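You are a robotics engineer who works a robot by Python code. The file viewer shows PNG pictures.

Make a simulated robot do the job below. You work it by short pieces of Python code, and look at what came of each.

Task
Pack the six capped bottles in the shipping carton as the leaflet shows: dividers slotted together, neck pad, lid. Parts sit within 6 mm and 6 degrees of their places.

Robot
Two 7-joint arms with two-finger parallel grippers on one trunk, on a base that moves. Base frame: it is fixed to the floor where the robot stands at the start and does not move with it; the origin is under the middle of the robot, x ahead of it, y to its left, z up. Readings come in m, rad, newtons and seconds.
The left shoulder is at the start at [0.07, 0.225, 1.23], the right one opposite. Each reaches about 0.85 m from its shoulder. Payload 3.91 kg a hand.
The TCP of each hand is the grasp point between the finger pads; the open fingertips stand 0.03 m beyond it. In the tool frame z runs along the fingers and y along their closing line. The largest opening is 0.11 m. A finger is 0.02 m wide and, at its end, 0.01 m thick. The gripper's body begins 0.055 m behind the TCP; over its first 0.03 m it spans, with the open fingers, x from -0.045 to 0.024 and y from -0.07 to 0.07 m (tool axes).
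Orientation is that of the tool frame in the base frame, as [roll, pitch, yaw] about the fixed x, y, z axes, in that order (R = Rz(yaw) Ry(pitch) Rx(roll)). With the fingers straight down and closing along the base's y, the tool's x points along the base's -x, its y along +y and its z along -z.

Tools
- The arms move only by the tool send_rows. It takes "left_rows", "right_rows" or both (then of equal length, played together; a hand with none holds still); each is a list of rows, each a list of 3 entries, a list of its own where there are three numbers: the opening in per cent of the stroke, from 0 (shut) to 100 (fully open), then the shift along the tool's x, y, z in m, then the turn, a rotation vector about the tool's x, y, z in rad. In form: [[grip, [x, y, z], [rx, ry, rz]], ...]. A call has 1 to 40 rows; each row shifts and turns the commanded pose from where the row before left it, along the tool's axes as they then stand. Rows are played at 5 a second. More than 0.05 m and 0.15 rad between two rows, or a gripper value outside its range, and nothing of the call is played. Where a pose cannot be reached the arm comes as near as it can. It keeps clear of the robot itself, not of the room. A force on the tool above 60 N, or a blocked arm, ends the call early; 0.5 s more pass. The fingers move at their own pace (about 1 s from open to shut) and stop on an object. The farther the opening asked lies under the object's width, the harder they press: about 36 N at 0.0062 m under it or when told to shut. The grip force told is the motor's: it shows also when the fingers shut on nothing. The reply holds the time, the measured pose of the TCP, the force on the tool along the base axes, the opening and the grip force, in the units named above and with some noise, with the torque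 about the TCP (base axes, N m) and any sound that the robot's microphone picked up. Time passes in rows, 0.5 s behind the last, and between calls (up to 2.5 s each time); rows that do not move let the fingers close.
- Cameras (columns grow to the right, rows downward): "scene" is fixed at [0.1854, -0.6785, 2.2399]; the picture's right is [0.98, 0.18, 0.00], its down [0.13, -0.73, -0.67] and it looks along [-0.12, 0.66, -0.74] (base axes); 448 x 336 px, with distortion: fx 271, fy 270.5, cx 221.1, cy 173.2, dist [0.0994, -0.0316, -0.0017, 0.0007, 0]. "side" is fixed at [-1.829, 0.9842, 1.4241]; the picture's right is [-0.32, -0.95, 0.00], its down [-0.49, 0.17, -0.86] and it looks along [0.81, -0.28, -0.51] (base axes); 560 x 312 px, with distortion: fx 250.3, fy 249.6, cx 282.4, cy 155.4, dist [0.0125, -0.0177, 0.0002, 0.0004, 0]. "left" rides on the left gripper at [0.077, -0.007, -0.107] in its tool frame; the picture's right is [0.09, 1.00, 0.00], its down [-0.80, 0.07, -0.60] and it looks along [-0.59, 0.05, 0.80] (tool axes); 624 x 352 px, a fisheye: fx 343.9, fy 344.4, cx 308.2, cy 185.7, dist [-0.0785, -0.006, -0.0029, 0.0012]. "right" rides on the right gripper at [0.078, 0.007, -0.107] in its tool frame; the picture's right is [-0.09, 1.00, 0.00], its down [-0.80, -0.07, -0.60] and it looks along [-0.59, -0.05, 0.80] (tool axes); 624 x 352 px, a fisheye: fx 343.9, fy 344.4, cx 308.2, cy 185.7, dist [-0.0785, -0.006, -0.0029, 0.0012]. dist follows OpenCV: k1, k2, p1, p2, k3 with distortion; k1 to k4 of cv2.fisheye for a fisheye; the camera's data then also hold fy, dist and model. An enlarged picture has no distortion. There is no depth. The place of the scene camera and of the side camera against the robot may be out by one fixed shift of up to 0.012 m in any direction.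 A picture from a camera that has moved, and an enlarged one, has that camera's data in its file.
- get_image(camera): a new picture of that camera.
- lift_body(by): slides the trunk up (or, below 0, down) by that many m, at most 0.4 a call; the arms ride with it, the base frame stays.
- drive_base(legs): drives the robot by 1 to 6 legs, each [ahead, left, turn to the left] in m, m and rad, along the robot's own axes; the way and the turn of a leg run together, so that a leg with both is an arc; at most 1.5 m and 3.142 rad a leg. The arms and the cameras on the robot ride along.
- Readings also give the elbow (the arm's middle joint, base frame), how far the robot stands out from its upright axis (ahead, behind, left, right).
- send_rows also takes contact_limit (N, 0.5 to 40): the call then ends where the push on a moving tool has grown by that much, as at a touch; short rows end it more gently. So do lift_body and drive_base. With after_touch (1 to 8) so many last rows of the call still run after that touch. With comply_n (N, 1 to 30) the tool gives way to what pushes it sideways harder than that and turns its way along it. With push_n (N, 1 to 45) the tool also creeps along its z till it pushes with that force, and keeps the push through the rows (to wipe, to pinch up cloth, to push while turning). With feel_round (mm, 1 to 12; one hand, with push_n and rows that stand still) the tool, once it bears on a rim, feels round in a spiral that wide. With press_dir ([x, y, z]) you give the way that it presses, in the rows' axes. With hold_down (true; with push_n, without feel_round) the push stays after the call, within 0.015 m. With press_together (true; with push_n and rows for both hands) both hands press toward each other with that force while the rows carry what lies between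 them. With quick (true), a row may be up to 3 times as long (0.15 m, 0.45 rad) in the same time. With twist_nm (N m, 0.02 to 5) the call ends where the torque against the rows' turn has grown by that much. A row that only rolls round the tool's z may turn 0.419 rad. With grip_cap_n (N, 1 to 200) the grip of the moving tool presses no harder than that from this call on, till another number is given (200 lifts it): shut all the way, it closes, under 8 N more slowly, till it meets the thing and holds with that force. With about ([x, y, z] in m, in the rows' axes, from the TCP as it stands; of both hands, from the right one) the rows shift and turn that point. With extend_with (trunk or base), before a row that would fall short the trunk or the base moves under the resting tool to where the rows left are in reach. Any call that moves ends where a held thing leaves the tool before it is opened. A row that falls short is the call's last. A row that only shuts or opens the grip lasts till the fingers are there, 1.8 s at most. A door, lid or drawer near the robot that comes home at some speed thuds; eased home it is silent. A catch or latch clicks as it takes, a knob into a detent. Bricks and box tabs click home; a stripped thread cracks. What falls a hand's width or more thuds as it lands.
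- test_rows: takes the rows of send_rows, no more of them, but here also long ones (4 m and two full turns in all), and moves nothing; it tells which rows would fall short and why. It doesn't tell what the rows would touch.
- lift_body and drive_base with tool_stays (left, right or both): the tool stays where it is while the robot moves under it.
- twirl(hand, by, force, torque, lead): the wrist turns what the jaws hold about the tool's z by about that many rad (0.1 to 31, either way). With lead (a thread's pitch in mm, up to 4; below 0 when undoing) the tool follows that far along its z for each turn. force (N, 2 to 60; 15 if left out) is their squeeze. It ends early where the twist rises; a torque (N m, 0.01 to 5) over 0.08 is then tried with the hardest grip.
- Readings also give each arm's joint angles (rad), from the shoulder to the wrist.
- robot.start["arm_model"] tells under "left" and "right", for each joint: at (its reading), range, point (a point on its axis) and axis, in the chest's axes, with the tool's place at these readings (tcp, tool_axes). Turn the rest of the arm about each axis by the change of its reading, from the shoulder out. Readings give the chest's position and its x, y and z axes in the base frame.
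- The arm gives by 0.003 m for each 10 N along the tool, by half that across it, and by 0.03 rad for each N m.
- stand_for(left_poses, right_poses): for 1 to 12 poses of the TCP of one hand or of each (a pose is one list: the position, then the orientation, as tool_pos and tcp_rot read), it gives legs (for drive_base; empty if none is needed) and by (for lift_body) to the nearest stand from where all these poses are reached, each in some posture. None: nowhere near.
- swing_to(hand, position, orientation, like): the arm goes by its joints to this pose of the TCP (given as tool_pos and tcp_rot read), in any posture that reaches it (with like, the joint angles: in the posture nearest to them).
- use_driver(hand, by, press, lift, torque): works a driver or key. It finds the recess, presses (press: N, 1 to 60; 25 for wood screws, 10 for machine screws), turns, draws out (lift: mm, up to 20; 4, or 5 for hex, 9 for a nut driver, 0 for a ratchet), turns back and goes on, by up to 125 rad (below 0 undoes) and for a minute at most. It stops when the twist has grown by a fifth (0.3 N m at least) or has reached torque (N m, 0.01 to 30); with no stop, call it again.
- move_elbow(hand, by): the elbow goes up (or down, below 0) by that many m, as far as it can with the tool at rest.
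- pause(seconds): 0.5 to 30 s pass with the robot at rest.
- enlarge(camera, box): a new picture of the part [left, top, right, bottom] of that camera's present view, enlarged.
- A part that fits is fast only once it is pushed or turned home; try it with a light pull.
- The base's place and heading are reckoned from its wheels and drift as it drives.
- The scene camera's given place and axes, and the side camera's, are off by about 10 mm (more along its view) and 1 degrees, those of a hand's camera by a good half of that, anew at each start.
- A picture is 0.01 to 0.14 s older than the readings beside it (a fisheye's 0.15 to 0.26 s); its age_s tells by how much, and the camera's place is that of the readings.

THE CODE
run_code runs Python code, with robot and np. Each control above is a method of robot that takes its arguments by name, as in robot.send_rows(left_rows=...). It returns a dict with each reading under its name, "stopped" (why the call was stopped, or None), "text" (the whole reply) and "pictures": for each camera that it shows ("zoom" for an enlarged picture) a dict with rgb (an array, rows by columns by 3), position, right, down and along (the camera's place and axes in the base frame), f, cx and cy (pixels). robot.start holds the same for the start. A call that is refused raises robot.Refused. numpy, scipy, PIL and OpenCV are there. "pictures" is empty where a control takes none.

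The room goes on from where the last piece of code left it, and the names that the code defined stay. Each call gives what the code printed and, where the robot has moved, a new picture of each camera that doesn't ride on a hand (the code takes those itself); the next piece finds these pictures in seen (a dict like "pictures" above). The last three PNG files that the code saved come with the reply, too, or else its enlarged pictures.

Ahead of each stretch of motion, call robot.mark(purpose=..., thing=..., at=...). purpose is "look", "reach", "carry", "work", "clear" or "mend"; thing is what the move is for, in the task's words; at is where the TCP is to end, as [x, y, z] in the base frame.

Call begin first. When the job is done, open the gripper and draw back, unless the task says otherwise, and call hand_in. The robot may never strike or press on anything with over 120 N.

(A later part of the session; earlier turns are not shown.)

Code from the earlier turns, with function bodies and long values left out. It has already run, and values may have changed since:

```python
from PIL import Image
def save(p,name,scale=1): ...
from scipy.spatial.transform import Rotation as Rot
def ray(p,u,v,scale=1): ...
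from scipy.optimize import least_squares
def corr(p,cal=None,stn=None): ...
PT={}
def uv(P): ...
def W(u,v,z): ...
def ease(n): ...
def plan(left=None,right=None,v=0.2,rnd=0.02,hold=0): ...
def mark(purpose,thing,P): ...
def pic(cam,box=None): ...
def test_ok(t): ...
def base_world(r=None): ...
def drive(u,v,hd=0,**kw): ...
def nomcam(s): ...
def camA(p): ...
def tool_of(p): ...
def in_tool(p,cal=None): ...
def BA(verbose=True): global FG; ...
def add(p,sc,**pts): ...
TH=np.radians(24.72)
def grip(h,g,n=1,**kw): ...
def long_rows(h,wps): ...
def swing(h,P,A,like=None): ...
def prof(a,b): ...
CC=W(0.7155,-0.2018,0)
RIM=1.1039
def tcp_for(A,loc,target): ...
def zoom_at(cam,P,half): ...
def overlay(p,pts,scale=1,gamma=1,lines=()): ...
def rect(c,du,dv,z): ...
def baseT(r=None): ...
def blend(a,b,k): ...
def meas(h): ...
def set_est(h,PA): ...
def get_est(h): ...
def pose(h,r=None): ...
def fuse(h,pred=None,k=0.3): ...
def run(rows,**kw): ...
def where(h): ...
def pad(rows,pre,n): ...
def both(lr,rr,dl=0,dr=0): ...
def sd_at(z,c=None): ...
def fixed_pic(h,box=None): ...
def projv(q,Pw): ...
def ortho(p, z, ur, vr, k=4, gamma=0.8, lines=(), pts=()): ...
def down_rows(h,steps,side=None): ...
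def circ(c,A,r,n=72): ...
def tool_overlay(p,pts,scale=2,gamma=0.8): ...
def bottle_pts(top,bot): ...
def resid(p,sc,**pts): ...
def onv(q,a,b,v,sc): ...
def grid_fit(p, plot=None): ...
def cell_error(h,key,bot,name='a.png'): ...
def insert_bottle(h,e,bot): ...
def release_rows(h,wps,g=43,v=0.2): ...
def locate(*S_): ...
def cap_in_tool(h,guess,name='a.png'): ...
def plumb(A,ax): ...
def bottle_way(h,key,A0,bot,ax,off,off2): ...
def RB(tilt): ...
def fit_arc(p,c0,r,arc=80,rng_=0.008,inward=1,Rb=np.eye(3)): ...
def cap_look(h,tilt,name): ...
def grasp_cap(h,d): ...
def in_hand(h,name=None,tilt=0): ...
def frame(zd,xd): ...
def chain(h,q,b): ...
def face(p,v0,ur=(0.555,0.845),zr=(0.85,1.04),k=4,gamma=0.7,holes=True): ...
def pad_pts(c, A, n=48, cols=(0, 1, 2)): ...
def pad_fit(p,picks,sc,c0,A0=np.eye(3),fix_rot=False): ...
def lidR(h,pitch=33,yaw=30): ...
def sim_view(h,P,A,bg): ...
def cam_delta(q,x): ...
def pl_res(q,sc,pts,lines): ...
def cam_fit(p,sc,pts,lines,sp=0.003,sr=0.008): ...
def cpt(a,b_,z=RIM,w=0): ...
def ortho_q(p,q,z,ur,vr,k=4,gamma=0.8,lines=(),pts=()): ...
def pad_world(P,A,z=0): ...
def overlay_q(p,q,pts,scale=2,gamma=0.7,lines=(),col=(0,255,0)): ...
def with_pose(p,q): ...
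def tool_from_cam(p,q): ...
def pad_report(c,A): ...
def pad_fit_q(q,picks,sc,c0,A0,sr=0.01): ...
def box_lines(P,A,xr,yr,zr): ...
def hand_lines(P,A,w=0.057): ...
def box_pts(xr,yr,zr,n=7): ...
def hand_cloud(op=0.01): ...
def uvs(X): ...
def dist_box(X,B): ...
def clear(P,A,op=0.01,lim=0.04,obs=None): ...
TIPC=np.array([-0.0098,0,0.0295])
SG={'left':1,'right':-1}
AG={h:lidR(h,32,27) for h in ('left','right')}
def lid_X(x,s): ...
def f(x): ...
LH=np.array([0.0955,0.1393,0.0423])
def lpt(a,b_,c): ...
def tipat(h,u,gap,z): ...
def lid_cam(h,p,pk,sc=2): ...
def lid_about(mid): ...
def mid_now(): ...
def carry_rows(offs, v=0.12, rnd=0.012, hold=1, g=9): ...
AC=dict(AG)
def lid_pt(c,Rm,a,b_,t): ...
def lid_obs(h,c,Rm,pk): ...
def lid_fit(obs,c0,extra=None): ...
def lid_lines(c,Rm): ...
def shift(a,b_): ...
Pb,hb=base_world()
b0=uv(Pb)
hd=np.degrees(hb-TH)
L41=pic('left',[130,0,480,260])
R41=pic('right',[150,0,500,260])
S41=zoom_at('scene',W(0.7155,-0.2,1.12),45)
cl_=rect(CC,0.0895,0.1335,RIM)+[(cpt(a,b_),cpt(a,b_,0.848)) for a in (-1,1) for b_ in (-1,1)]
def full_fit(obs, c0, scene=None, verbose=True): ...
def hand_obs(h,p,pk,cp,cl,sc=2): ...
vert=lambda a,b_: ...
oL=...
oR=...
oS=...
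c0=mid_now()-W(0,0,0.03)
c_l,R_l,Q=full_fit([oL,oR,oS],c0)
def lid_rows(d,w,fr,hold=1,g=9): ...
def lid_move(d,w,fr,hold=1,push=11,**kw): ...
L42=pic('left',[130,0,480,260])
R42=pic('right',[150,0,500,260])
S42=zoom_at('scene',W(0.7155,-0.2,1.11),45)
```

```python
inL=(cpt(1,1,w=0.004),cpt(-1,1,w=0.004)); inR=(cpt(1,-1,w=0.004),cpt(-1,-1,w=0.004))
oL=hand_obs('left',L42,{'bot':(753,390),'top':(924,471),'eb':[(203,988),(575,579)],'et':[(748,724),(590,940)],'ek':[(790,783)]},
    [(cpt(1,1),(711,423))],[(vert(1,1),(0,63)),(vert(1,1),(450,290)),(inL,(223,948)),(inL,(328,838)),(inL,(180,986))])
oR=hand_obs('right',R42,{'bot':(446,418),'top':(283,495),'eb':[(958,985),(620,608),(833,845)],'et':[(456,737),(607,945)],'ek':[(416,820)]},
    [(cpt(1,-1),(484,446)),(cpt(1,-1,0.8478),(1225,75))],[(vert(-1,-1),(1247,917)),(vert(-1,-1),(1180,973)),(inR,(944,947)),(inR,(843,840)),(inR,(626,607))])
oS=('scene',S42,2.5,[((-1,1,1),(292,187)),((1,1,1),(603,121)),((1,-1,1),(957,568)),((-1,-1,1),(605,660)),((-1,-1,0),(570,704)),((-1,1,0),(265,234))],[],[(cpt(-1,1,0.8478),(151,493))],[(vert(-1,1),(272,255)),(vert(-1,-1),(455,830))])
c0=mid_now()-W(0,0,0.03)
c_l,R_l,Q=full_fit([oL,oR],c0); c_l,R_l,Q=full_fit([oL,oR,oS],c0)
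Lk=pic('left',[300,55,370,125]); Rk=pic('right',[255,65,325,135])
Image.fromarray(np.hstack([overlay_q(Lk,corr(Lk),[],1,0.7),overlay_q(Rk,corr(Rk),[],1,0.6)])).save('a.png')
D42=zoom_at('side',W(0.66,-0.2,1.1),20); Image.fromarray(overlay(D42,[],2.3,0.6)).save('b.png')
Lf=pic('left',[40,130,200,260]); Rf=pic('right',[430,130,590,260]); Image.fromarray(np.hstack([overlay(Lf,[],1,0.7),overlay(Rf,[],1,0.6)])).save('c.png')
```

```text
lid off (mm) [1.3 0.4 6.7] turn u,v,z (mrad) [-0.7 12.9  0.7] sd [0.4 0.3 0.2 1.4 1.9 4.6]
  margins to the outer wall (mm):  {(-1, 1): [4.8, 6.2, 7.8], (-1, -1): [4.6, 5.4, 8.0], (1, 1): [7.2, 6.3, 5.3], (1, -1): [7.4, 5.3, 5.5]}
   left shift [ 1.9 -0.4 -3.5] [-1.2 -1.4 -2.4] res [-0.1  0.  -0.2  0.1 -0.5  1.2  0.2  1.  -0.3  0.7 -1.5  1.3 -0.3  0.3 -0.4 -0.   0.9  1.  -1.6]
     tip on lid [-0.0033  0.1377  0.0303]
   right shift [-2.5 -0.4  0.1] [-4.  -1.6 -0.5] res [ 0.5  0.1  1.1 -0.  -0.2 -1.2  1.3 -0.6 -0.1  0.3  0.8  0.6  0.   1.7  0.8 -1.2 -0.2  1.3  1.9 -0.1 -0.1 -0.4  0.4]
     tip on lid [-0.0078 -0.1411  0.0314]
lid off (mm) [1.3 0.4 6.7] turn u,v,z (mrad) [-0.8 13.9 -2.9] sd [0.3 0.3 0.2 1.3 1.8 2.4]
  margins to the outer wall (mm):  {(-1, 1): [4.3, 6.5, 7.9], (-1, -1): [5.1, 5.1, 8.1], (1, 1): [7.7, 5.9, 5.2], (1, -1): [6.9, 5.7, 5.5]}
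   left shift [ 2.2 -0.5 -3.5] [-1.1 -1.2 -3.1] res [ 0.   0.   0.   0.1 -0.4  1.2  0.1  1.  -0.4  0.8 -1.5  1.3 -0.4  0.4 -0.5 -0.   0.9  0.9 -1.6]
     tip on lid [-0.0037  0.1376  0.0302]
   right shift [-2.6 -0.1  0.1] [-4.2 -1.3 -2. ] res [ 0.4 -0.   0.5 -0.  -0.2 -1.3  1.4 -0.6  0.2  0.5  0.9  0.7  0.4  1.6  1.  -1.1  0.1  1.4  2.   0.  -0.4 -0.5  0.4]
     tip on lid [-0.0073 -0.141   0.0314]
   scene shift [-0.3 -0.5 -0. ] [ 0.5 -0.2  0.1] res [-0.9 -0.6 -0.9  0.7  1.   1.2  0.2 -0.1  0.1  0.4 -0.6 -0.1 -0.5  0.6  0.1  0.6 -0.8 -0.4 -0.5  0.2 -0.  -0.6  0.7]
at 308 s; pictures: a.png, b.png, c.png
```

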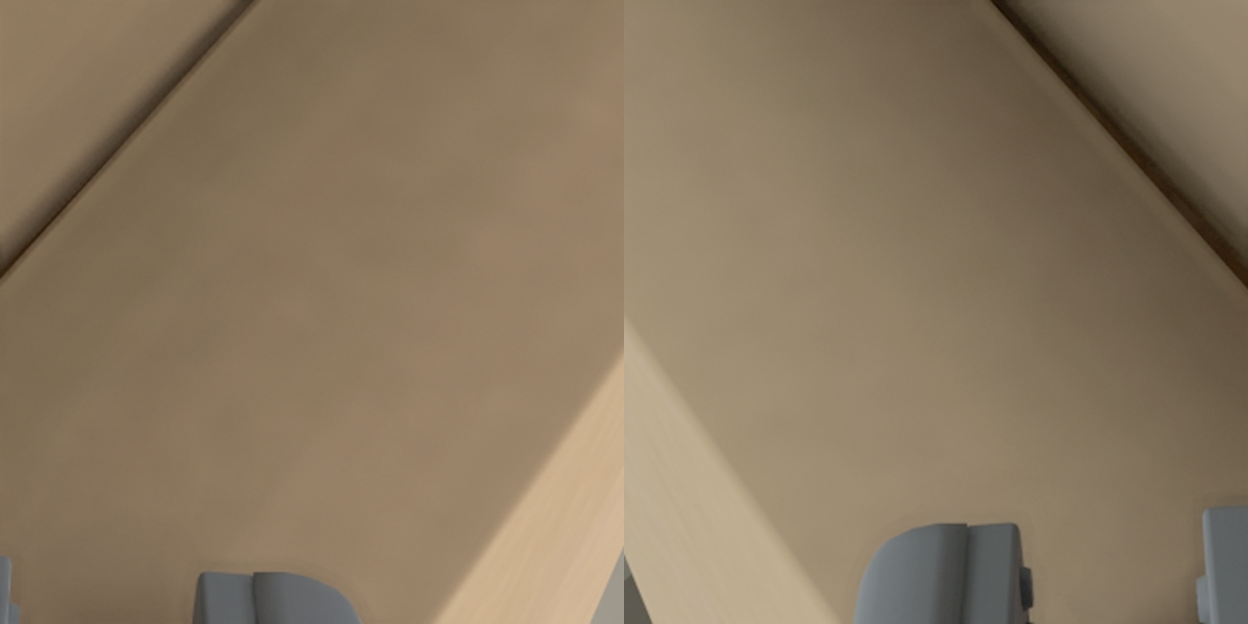

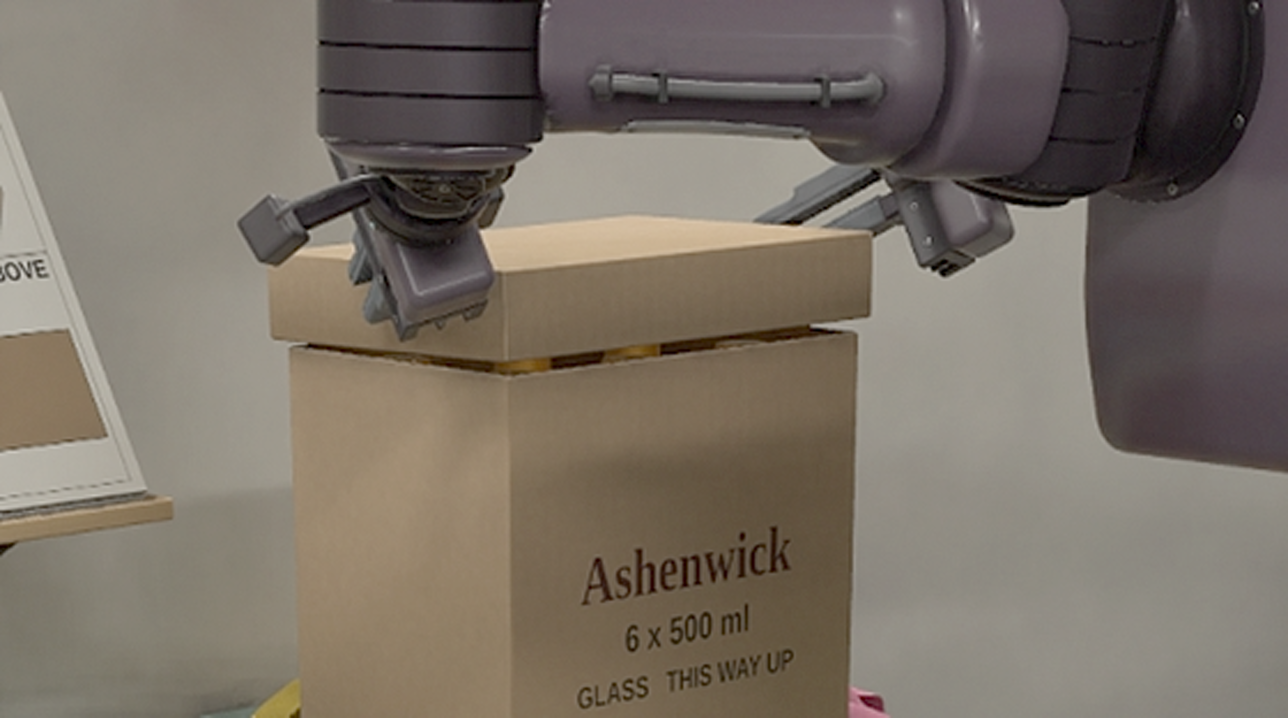

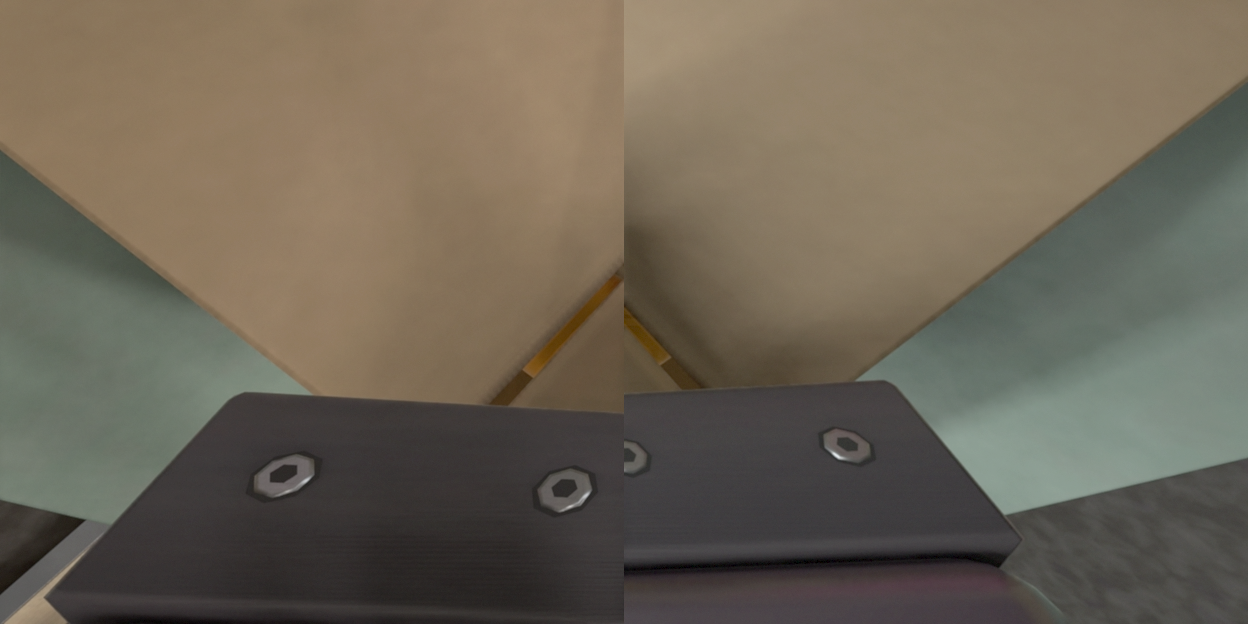

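```python
steps=[(W(-0.0005,-0.0001,-0.0008),W(0,-0.003,0))]*3+[(W(0,0,-s),W(0,0,0)) for s in [0.0015,0.002,0.002,0.003]+[0.004]*7+[0.003,0.002,0.002,0.002,0.002]]
print(sum(s[0][2] for s in steps))
rows={}
for h in AG:
    A=AC[h].copy(); rr=[]
    for d_,w_ in steps: rr.append([9,(A.T@d_).tolist(),(A.T@w_).tolist()]); A=Rot.from_rotvec(w_).as_matrix()@A
    rows[h+'_rows']=rr
z0={h:pose(h)[0][2] for h in AG}
mark('work','lid, down over the carton',tcp_for(AG['right'],TIPC,W(0.709,-0.2018-LH[1],1.097)))
try:
    r=run(rows,push_n=11,press_together=True,about=lid_about(mid_now()+W(0.006,0,-0.01)),contact_limit=4)
    for h in AG: AC[h]=Rot.from_rotvec(W(0,-0.009,0)).as_matrix()@AC[h]
    print({h:round(z0[h]-pose(h)[0][2],4) for h in AG})
except robot.Refused as e_: print('refused',e_)
L43=pic('left',[130,0,480,260]); R43=pic('right',[150,0,500,260]); S43=zoom_at('scene',W(0.7155,-0.2,1.08),45); D43=zoom_at('side',W(0.66,-0.2,1.08),20)
Image.fromarray(np.hstack([overlay(L43,[],1,0.7),overlay(R43,[],1,0.7)])).save('a.png'); save(S43,'b.png',2.5); Image.fromarray(overlay(D43,[],2.3,0.6)).save('c.png')
```

```text
-0.049900000000000014
t 312.5 stopped: None
  left [ 0.6915 -0.0393  1.1063] zdir [ 0.776 -0.44  -0.453] yaw -89.72 F [ 0.1 10.8 -0.1] T [ 0.13 -0.01  0.23] open 0.0104 0.0 q [ 1.69  1.35 -1.89  2.18 -0.28 -0.29  0.29]
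  right [ 0.6923 -0.3637  1.1062] zdir [ 0.772  0.44  -0.458] yaw -269.16 F [  0.4 -10.6   0.4] T [-0.09 -0.   -0.22] open 0.0108 0.1 q [ 1.62  1.24 -1.82  2.22 -0.3  -0.48  0.37]
  base [0.2235, -0.1456, 0.436] chest [0.2253, -0.1433, 1.2782] ["left joints allow a turn about the tool's z of: [3.316, -2.618]", "right joints allow a turn about the tool's z of: [2.618, -3.491]"]
  off left [0.2 0.1 0.4] [ 1.9 -0.2  0.5]
  est left [ 0.692  -0.0399  1.1052] zdir [ 0.7746 -0.4403 -0.4539] yaw -89.58
  off right [0.1 0.5 1.7] [-5.4 -1.6  3.1]
  est right [ 0.6926 -0.3645  1.1045] zdir [ 0.7738  0.4389 -0.4568] yaw -269.75
{'left': np.float64(0.0498), 'right': np.float64(0.0494)}
at 313 s; pictures: scene, side, a.png, b.png, c.png
```

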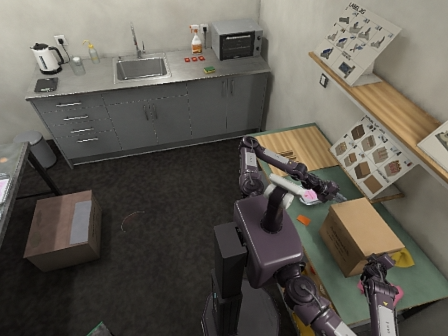

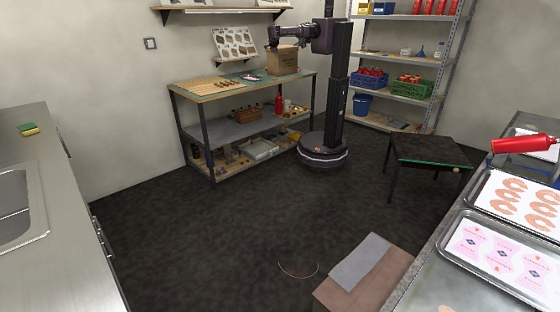

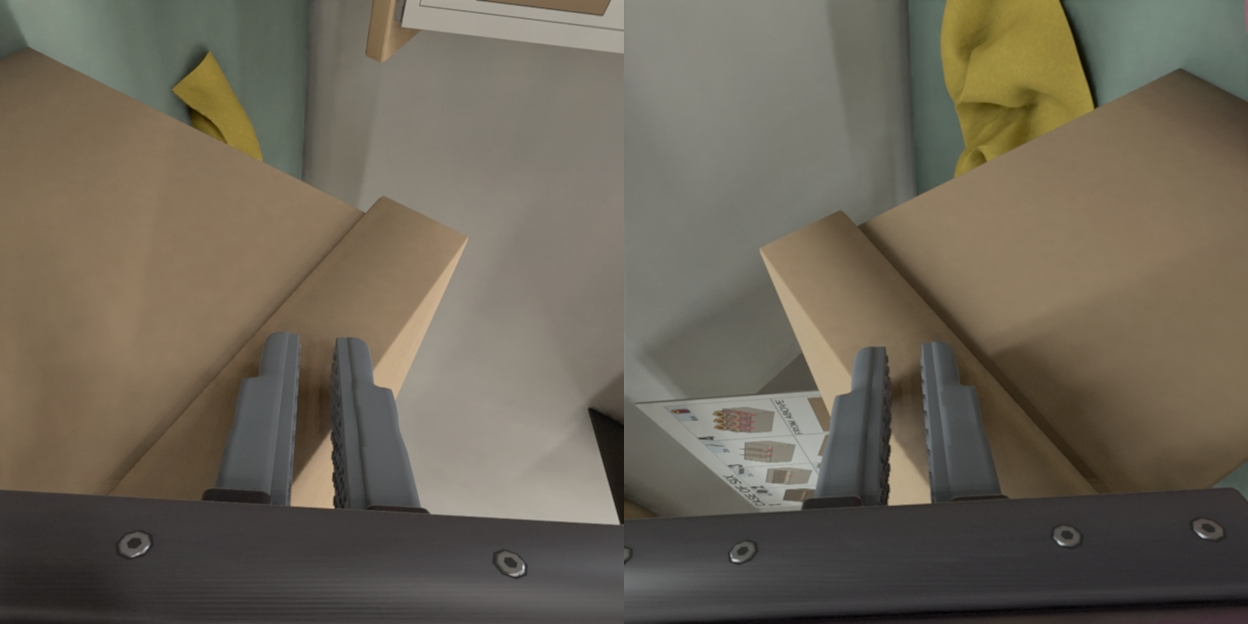

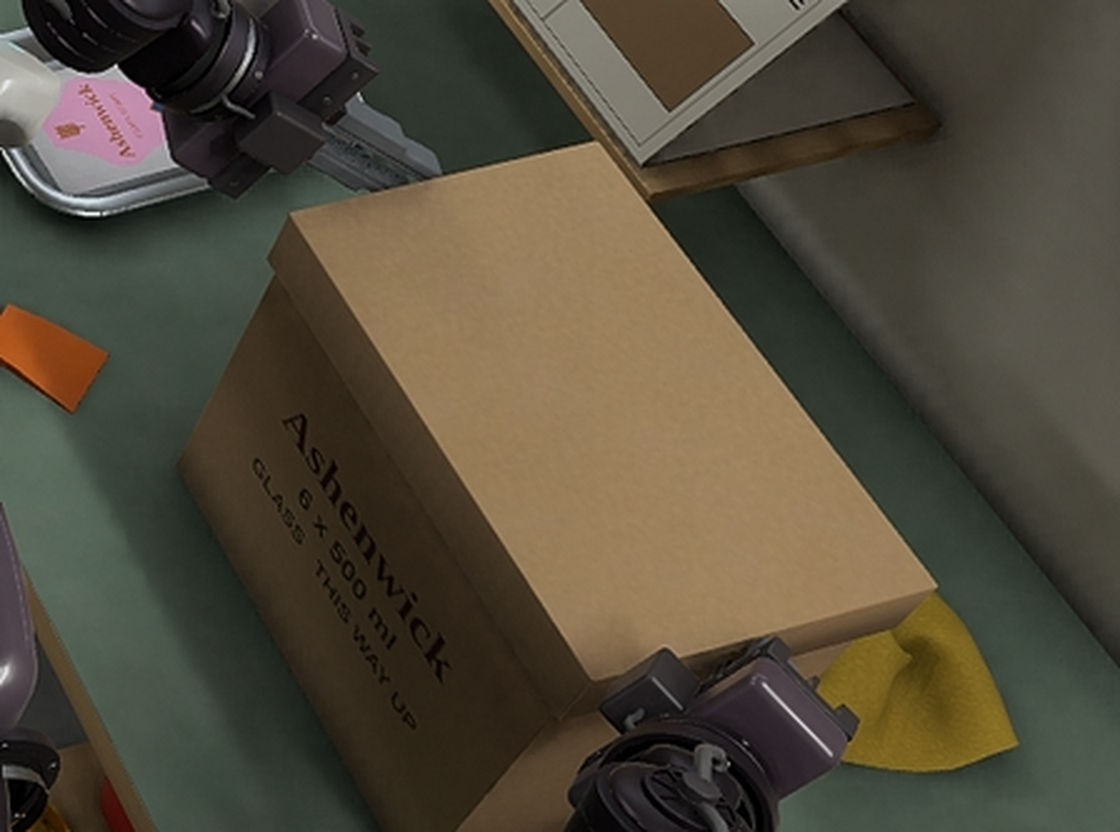

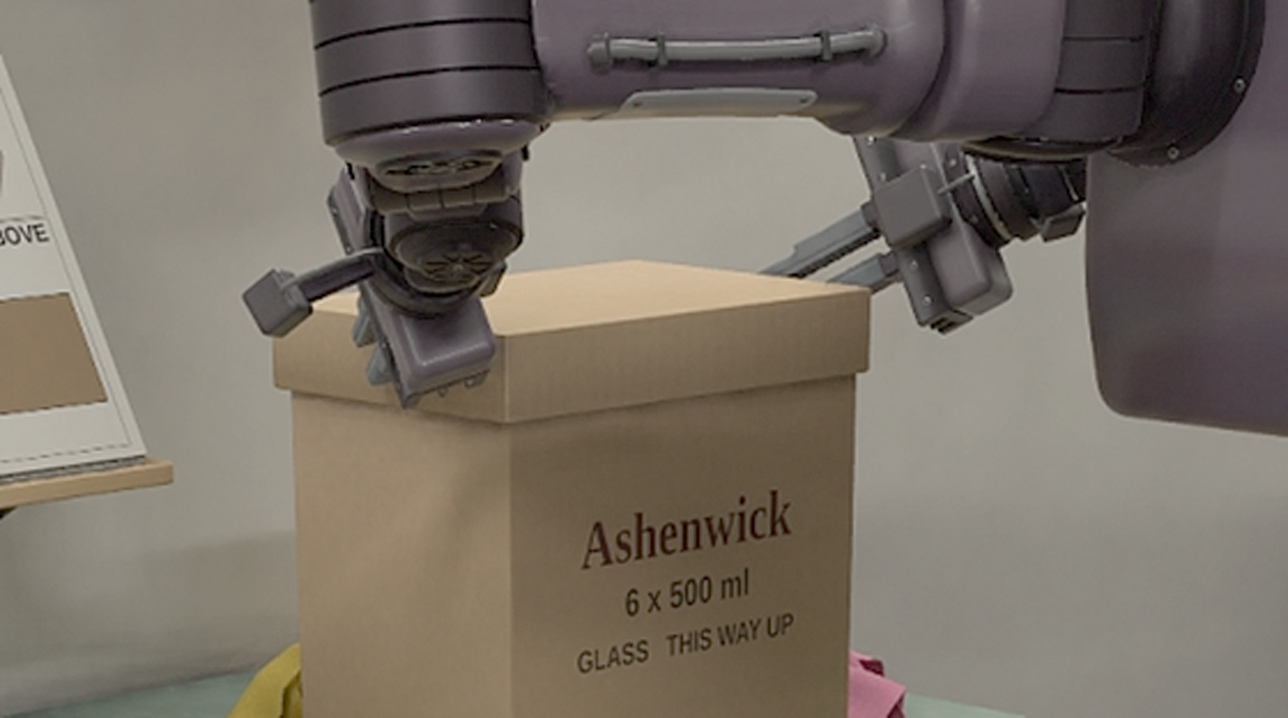

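```python
save(L43,'a.png',2); save(R43,'b.png',2)
oS=('scene',S43,2.5,[((-1,1,1),(290,213)),((1,1,1),(594,141)),((1,-1,1),(938,587)),((-1,-1,1),(592,681)),((-1,-1,0),(559,720)),((-1,1,0),(266,258))],[],[(cpt(-1,1,0.8478),(177,466))],[(vert(-1,1),(274,277)),(vert(-1,-1),(457,830))])
oL=hand_obs('left',L43,{'bot':(767,393),'top':(937,476),'eb':[(212,988)],'et':[(752,733)],'ek':[(797,790)]},[(cpt(1,1,0.8478),(58,93))],[(vert(1,1),(725,425))])
oR=hand_obs('right',R43,{'bot':(432,420),'top':(270,499),'eb':[(950,985)],'et':[(455,750)],'ek':[(415,826)]},[(cpt(1,-1,0.8478),(1112,137))],[(vert(1,-1),(470,454))])
c_l,R_l,Q=full_fit([oL,oR,oS],mid_now()-W(0,0,0.03))
```

```text
lid off (mm) [  2.2  -0.2 -40.2] turn u,v,z (mrad) [-4.1 -2.3 -0.6] sd [0.3 0.3 0.9 2.7 2.7 2.7]
  margins to the outer wall (mm):  {(-1, 1): [3.7, 5.7, -41.0], (-1, -1): [3.8, 5.9, -39.9], (1, 1): [8.3, 5.6, -40.6], (1, -1): [8.1, 6.0, -39.4]}
   left shift [-0.5 -0.3 -1.1] [-1.3  4.1  0.1] res [ 0.1 -0.3  0.5  0.1  0.4  0.2 -0.2 -0.1 -0.1 -0.2  0.7  0.1  0. ]
     tip on lid [-0.0065  0.1393  0.029 ]
   right shift [-3.5  0.8  0.1] [-0.6  2.9 -6.5] res [-0.6  0.2 -0.2 -0.7  0.1 -1.7  0.6 -0.5 -0.1  0.5  0.6 -1.1 -0.7]
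     tip on lid [-0.008  -0.1407  0.0294]
   scene shift [ 0.7 -0.2 -0.9] [ 0.3  0.1 -0.3] res [-0.6 -1.2 -1.2  2.1 -1.1  0.2 -0.1  1.2  0.7  0.4  0.2  0.3  0.3 -0.   0.1  0.6 -1.1 -0.6 -0.9  1.   0.4  1.   1. ]
at 313 s; pictures: a.png, b.png
```

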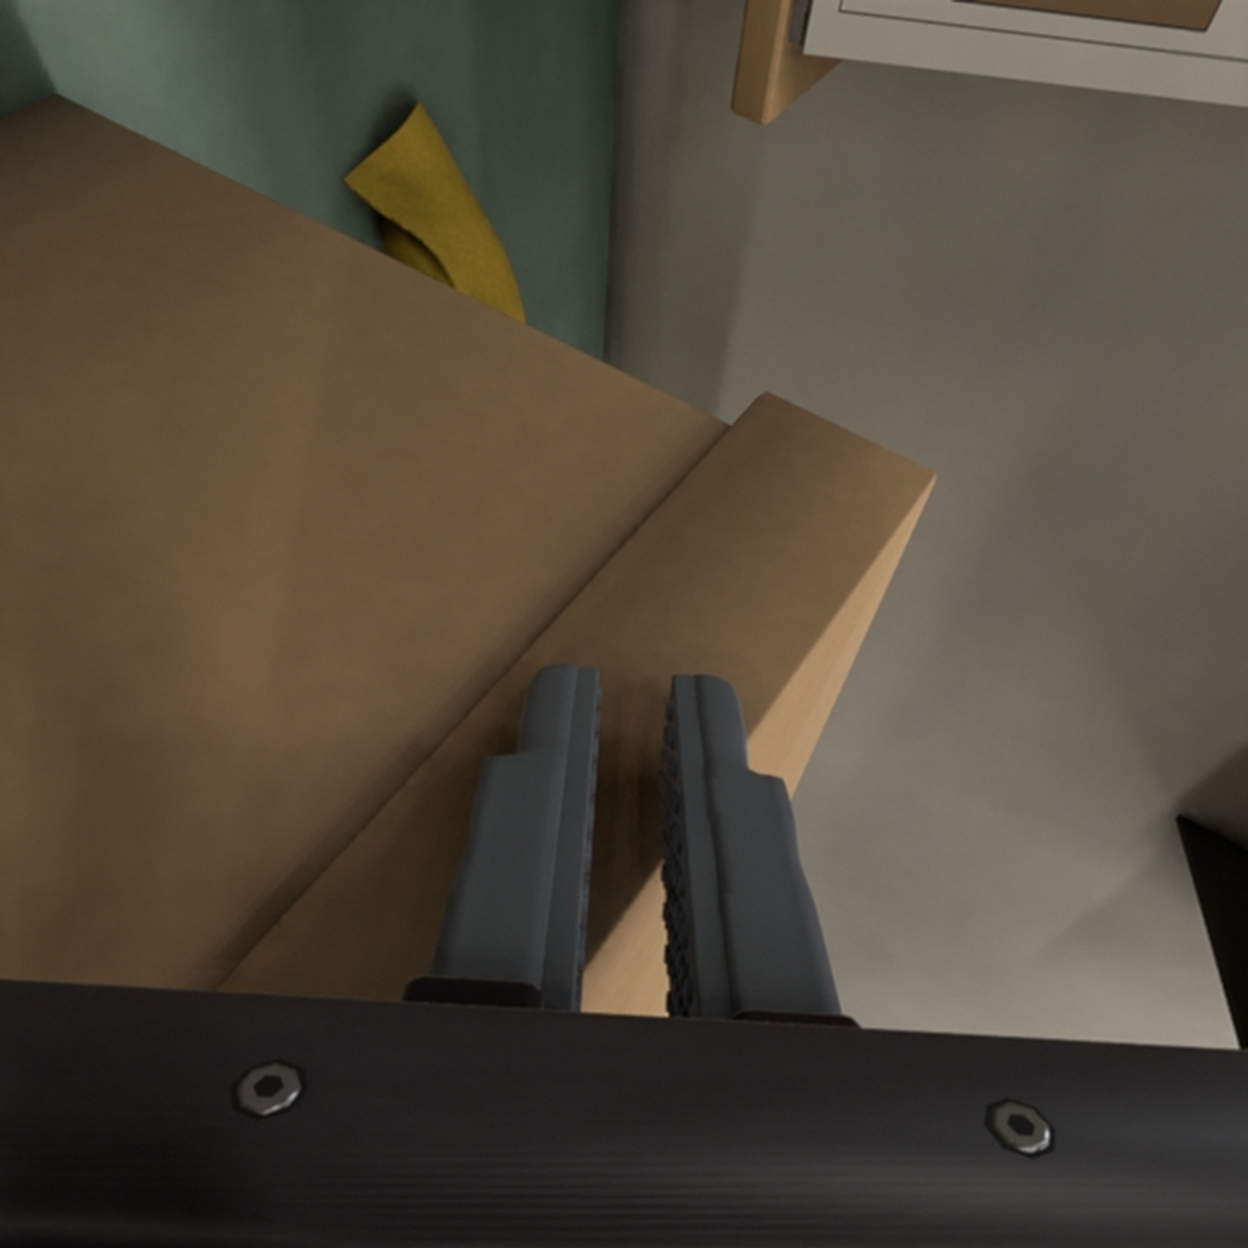

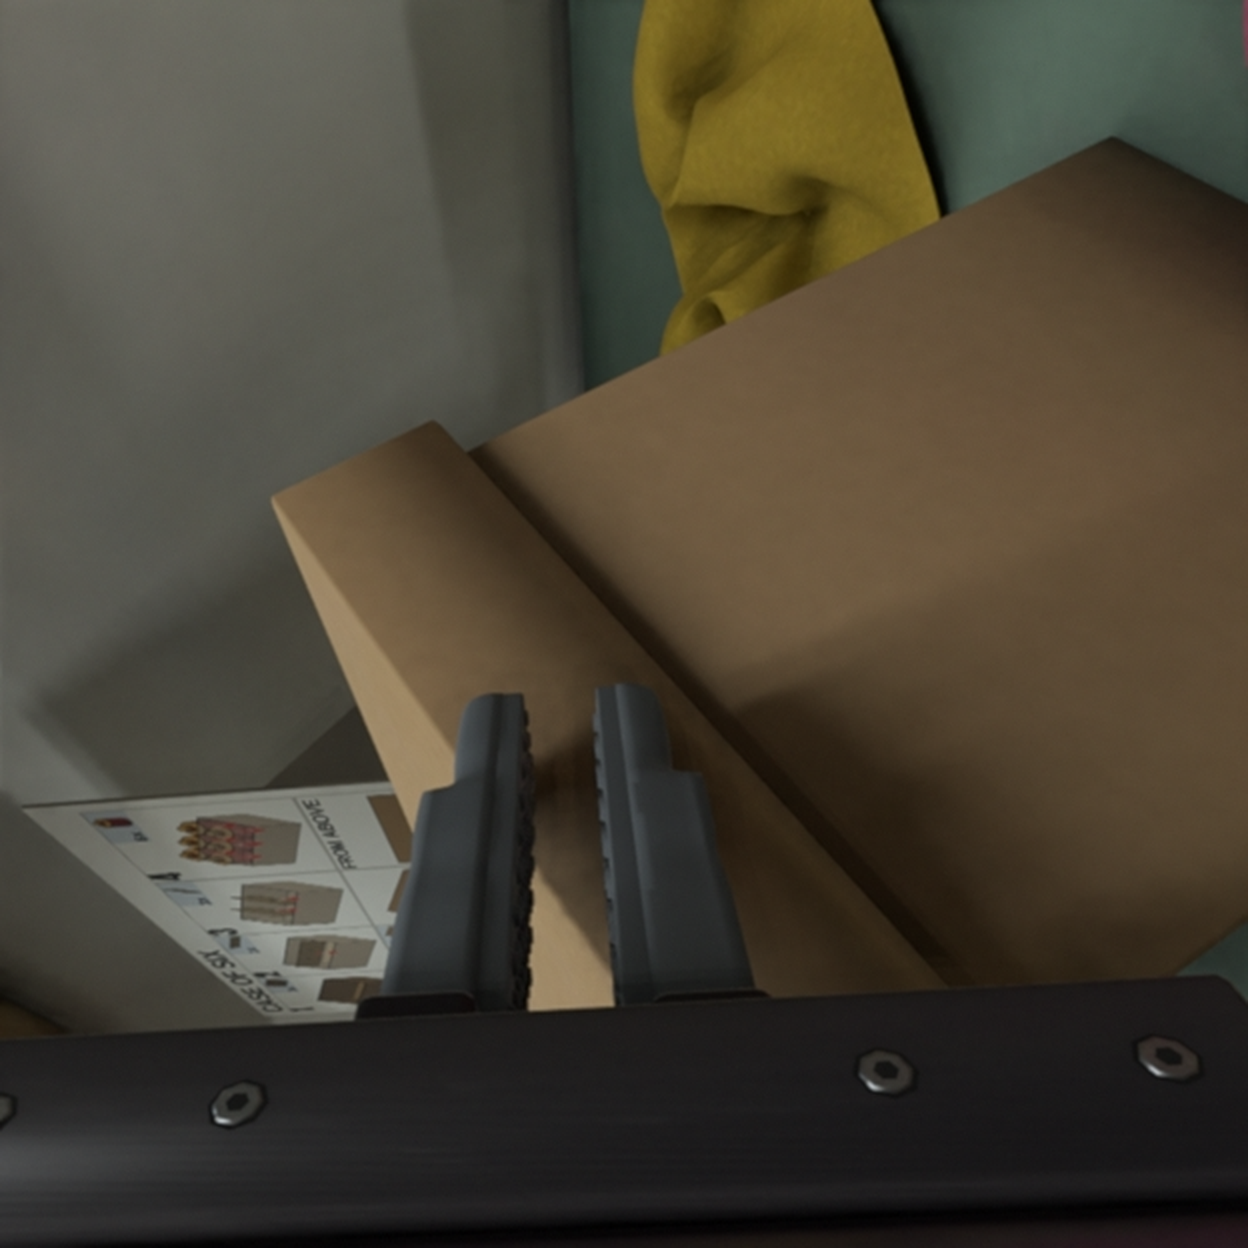

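```python
z0={h:pose(h)[0][2] for h in AG}
mark('work','lid, press home',pose('right')[0]-W(0,0,0.003))
r=lid_move(W(0,0,-0.004),W(0,0,0),[1,1,1,1],hold=2,contact_limit=6)
print({h:round(z0[h]-pose(h)[0][2],4) for h in AG})
L44=pic('left',[130,0,480,260]); R44=pic('right',[150,0,500,260]); S44=pic('scene',[0,0,1,1]) if False else zoom_at('scene',W(0.7155,-0.2,1.08),45); D44=zoom_at('side',W(0.66,-0.2,1.08),20)
Image.fromarray(np.hstack([overlay(L44,[],1,0.7),overlay(R44,[],1,0.7)])).save('a.png'); save(S44,'b.png',2.5); Image.fromarray(overlay(D44,[],2.3,0.6)).save('c.png')
```

```text
t 314.2 stopped: None
  left [ 0.6916 -0.0402  1.1016] zdir [ 0.775 -0.441 -0.453] yaw -89.83 F [-0.   8.6 -0.3] T [ 0.12 -0.    0.16] open 0.0104 0.0 q [ 1.67  1.35 -1.9   2.17 -0.26 -0.29  0.28]
  right [ 0.6931 -0.3634  1.1012] zdir [ 0.772  0.44  -0.458] yaw -269.16 F [-0.9 -9.6 -0.3] T [-0.11  0.04 -0.21] open 0.0108 0.1 q [ 1.61  1.24 -1.82  2.22 -0.28 -0.48  0.36]
  base [0.2235, -0.1456, 0.436] chest [0.2255, -0.1434, 1.2782] ['left_mean force: [-4.43, 9.54, 0.14]', 'right_mean force: [4.45, -10.02, 0.05]', "left joints allow a turn about the tool's z of: [3.316, -2.793]", "right joints allow a turn about the tool's z of: [2.618, -3.491]"]
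  off left [ 0.  -0.3 -0.3] [ 1.3 -1.4 -2. ]
  est left [ 0.692  -0.04    1.1011] zdir [ 0.7746 -0.4406 -0.4538] yaw -89.66
  off right [-0.   0.7  0.7] [-3.1 -0.2  3.1]
  est right [ 0.6926 -0.3643  1.1007] zdir [ 0.7734  0.4392 -0.4572] yaw -269.61
{'left': np.float64(0.0041), 'right': np.float64(0.0038)}
at 314 s; pictures: scene, side, a.png, b.png, c.png
```

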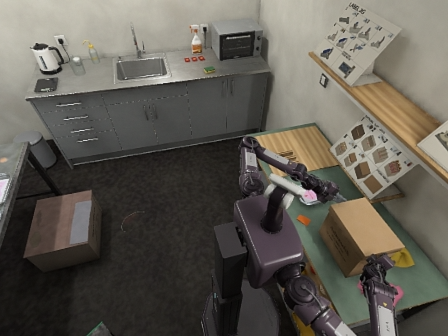

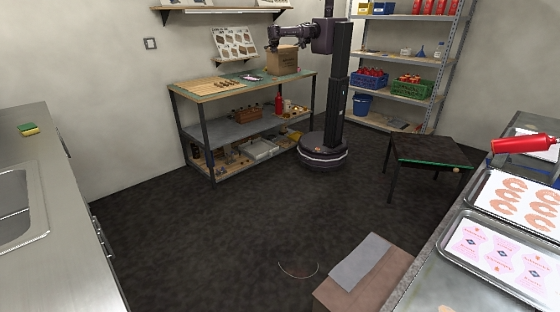

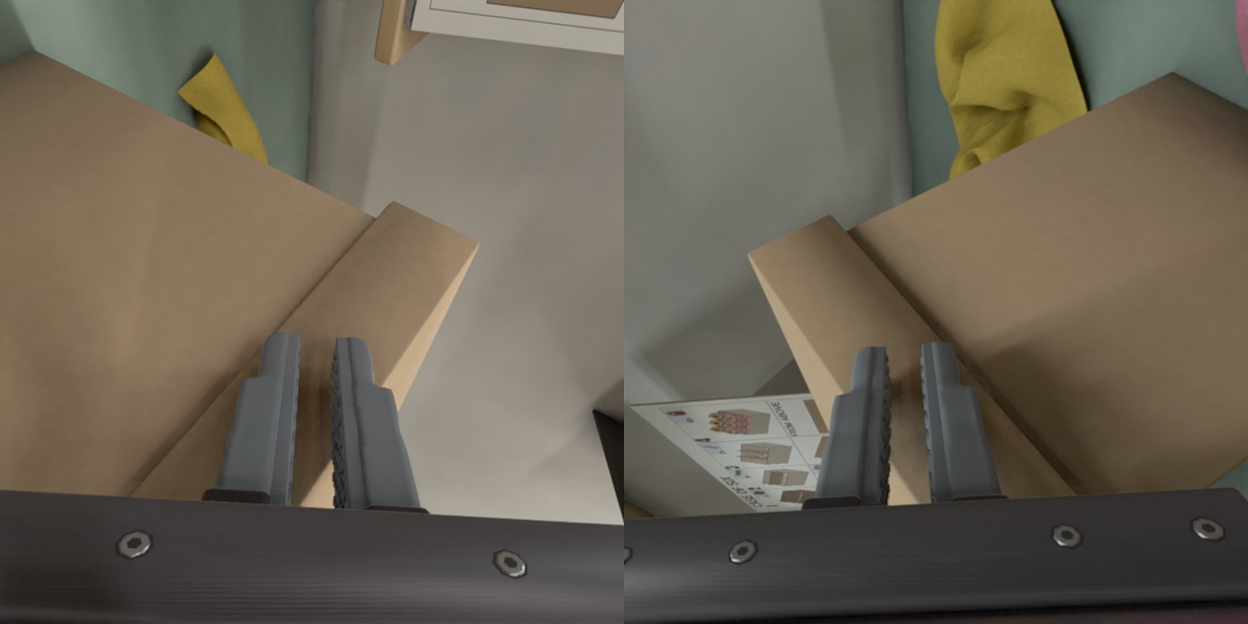

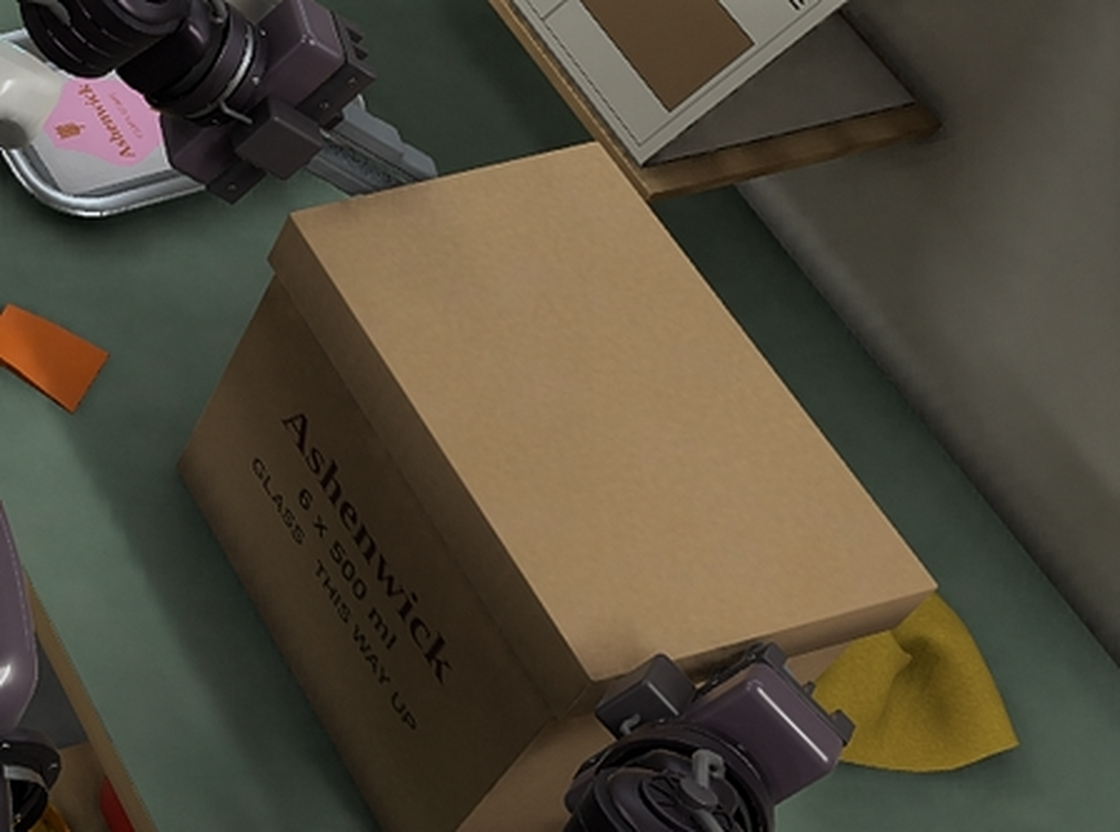

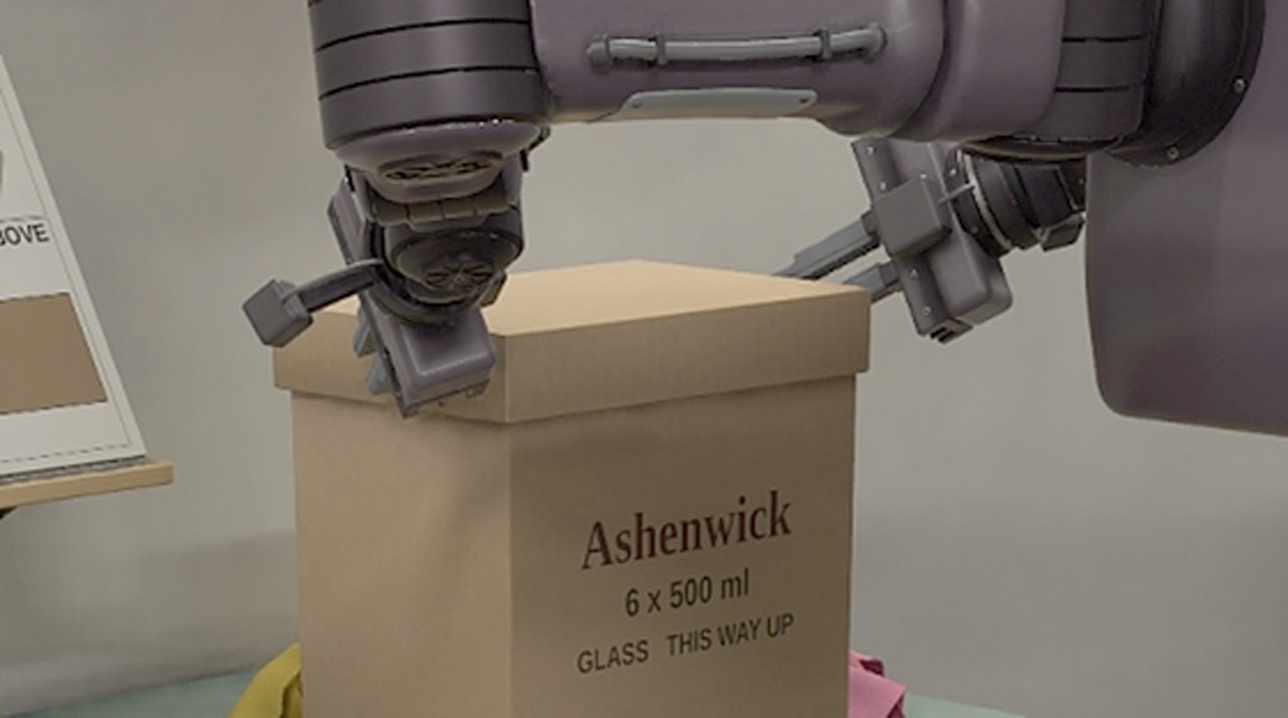

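```python
def z_at(p,px,sc,X):
    o,d=ray(corr(p),*px,sc); t=((X-o)[:2]@d[:2])/(d[:2]@d[:2]); return (o+d*t)[2]
print('side: rim',[round(z_at(D42,a,2.3,cpt(*s)),4) for a,s in (((511,376),(-1,1)),((857,333),(-1,-1)),((290,347),(1,1)))])
print('side: lid top',[round(z_at(D44,a,2.3,lid_pt(c_l,R_l,*s)),4) for a,s in (((505,336),(-1,1,1)),((870,289),(-1,-1,1)))],'lid bottom',[round(z_at(D44,a,2.3,lid_pt(c_l,R_l,*s)),4) for a,s in (((505,422),(-1,1,0)),((868,371),(-1,-1,0)),((274,386),(1,1,0)))])
print('lid moved in scene picture:',np.abs(S44['rgb'][60:240,120:360].astype(float)-S43['rgb'][60:240,120:360]).mean())
Image.fromarray(overlay(D44,[],2.3,0.6,rect(CC,0.0895,0.1335,RIM))).save('a.png'); Image.fromarray(overlay(D42,[],2.3,0.6,rect(CC,0.0895,0.1335,RIM))).save('b.png')
```

```text
side: rim [np.float64(1.1044), np.float64(1.1038), np.float64(1.104)]
side: lid top [np.float64(1.1071), np.float64(1.1077)] lid bottom [np.float64(1.0649), np.float64(1.0648), np.float64(1.0651)]
lid moved in scene picture: 1.199182098765432
at 314 s; pictures: a.png, b.png
```

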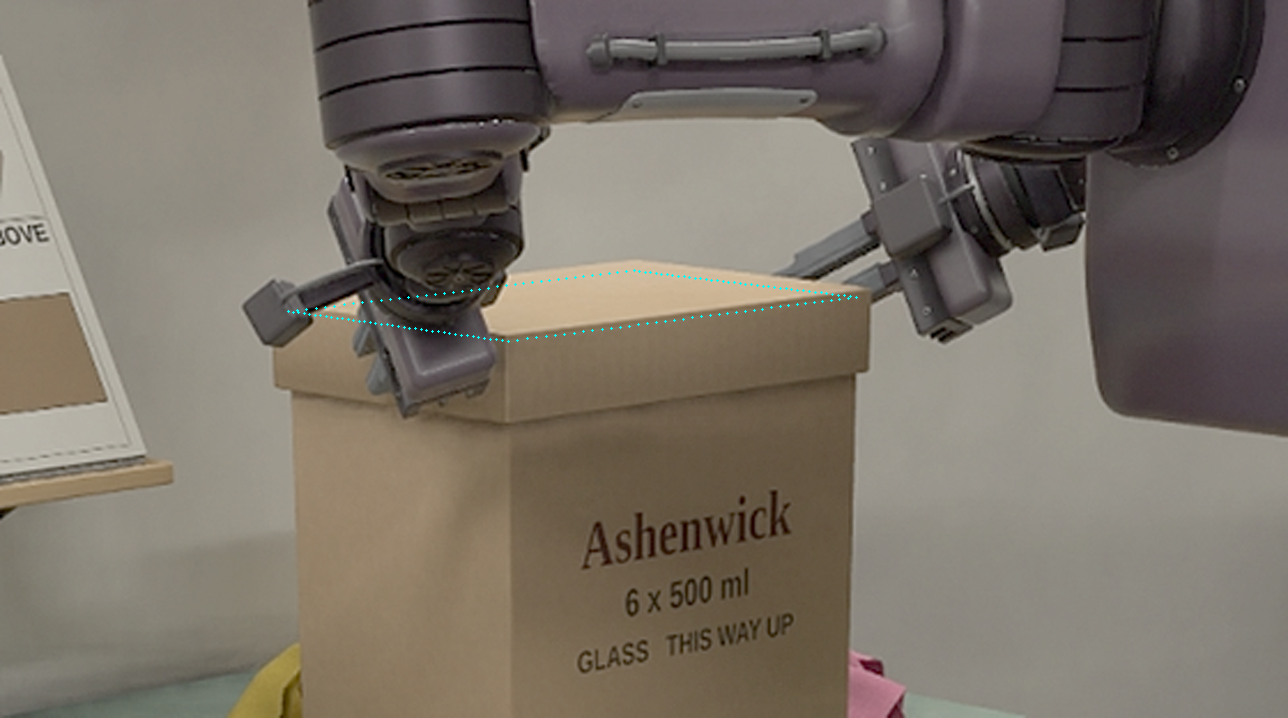

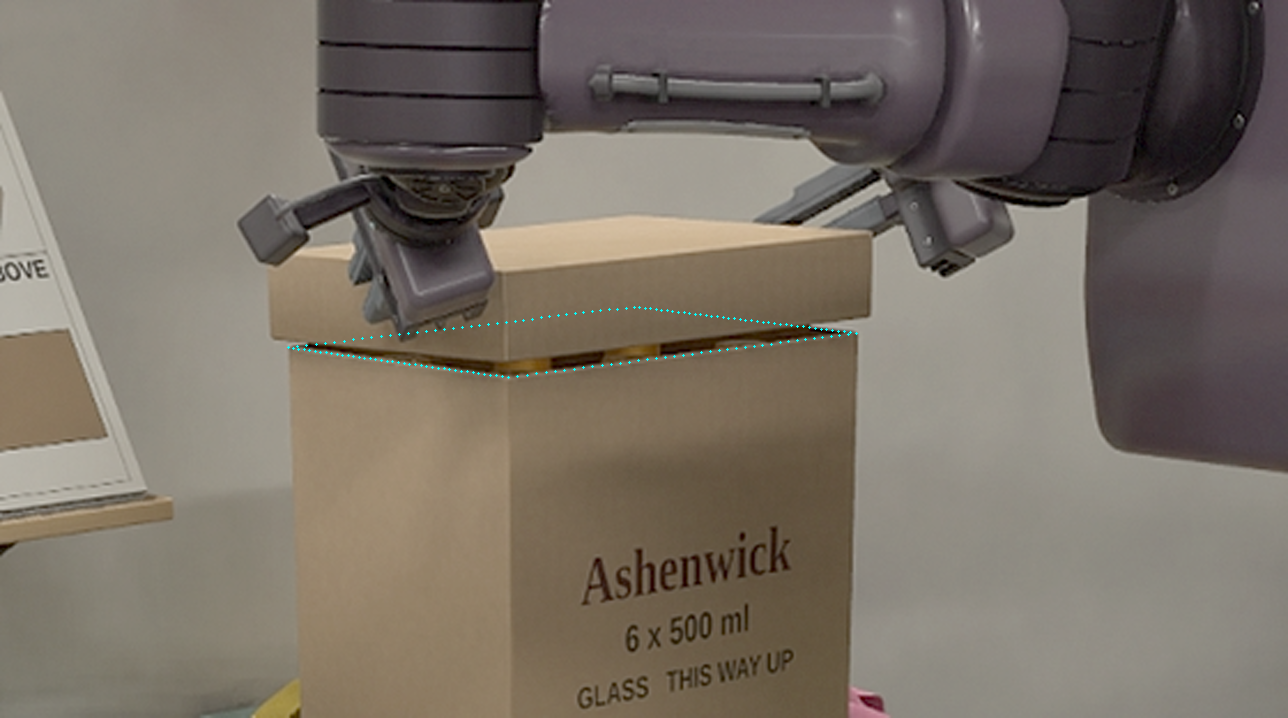

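```python
wp={}
for h in AG:
    P,A=pose(h); wp[h]=[(P+W(0,SG[h]*0.022,0),A,9),(P+W(-0.055,SG[h]*0.105,0.10),A,100)]
rows=plan(left=wp['left'],right=wp['right'],v=0.12,rnd=0.006,hold=2)
t=robot.test_rows(**rows); print(t['text'])
if test_ok(t):
    mark('clear','lid',wp['right'][-1][0]); r=run(rows)
    S45=zoom_at('scene',W(0.7155,-0.2,1.03),50); D45=zoom_at('side',W(0.66,-0.2,1.0),30); full=pic('scene')
    Image.fromarray(overlay(S45,[PT[n] for n in ('c_bot_FL','c_bot_FR','c_bot_BR')],2.5,0.7,rect(CC,LH[0],LH[1],1.1072))).save('a.png')
    Image.fromarray(overlay(D45,[PT[n] for n in ('c_bot_FL','c_bot_FR','c_bot_BL')],2.3,0.6,rect(CC,LH[0],LH[1],1.1072))).save('b.png')
    a0=np.asarray(robot.start['pictures']['scene']['rgb']).astype('uint8'); a1=full['rgb'].astype('uint8')
    Image.fromarray(np.hstack([a0[:,200:],a1[:,200:]])).resize((1240,840),Image.LANCZOS).save('c.png')
```

```text
every row is in reach
t 317.3 stopped: None
  left [0.6363 0.0623 1.1983] zdir [ 0.768 -0.456 -0.449] yaw -89.91 F [ 0.   1.  -0.3] T [ 0.01 -0.02  0.  ] open 0.1094 0.1 q [ 1.83  1.76 -1.64  2.26 -0.63  0.1   0.3 ]
  right [ 0.6385 -0.4638  1.2009] zdir [ 0.771  0.449 -0.452] yaw -269.97 F [-0.5 -0.1  0.1] T [ 0.02 -0.01  0.  ] open 0.1097 0.1 q [ 1.79  1.7  -1.58  2.38 -0.65 -0.09  0.45]
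  base [0.2235, -0.1456, 0.436] chest [0.2226, -0.144, 1.2779] ['left_mean force: [0.35, -0.05, -0.2]', 'right_mean force: [-0.04, -0.09, -0.07]', "left joints allow a turn about the tool's z of: [3.316, -2.618]", "right joints allow a turn about the tool's z of: [2.443, -3.316]"]
  off left [ 0.5 -2.8 -2.8] [ -7.4  -1.5 -15.3]
  est left [0.6376 0.0622 1.1983] zdir [ 0.7684 -0.4557 -0.4492] yaw -89.81
  off right [-0.1  5.   0.5] [ 8.7 -1.   9.3]
  est right [ 0.6374 -0.4643  1.2012] zdir [ 0.7696  0.4503 -0.4527] yaw -269.93
at 317 s; pictures: scene, side, a.png, b.png, c.png
```

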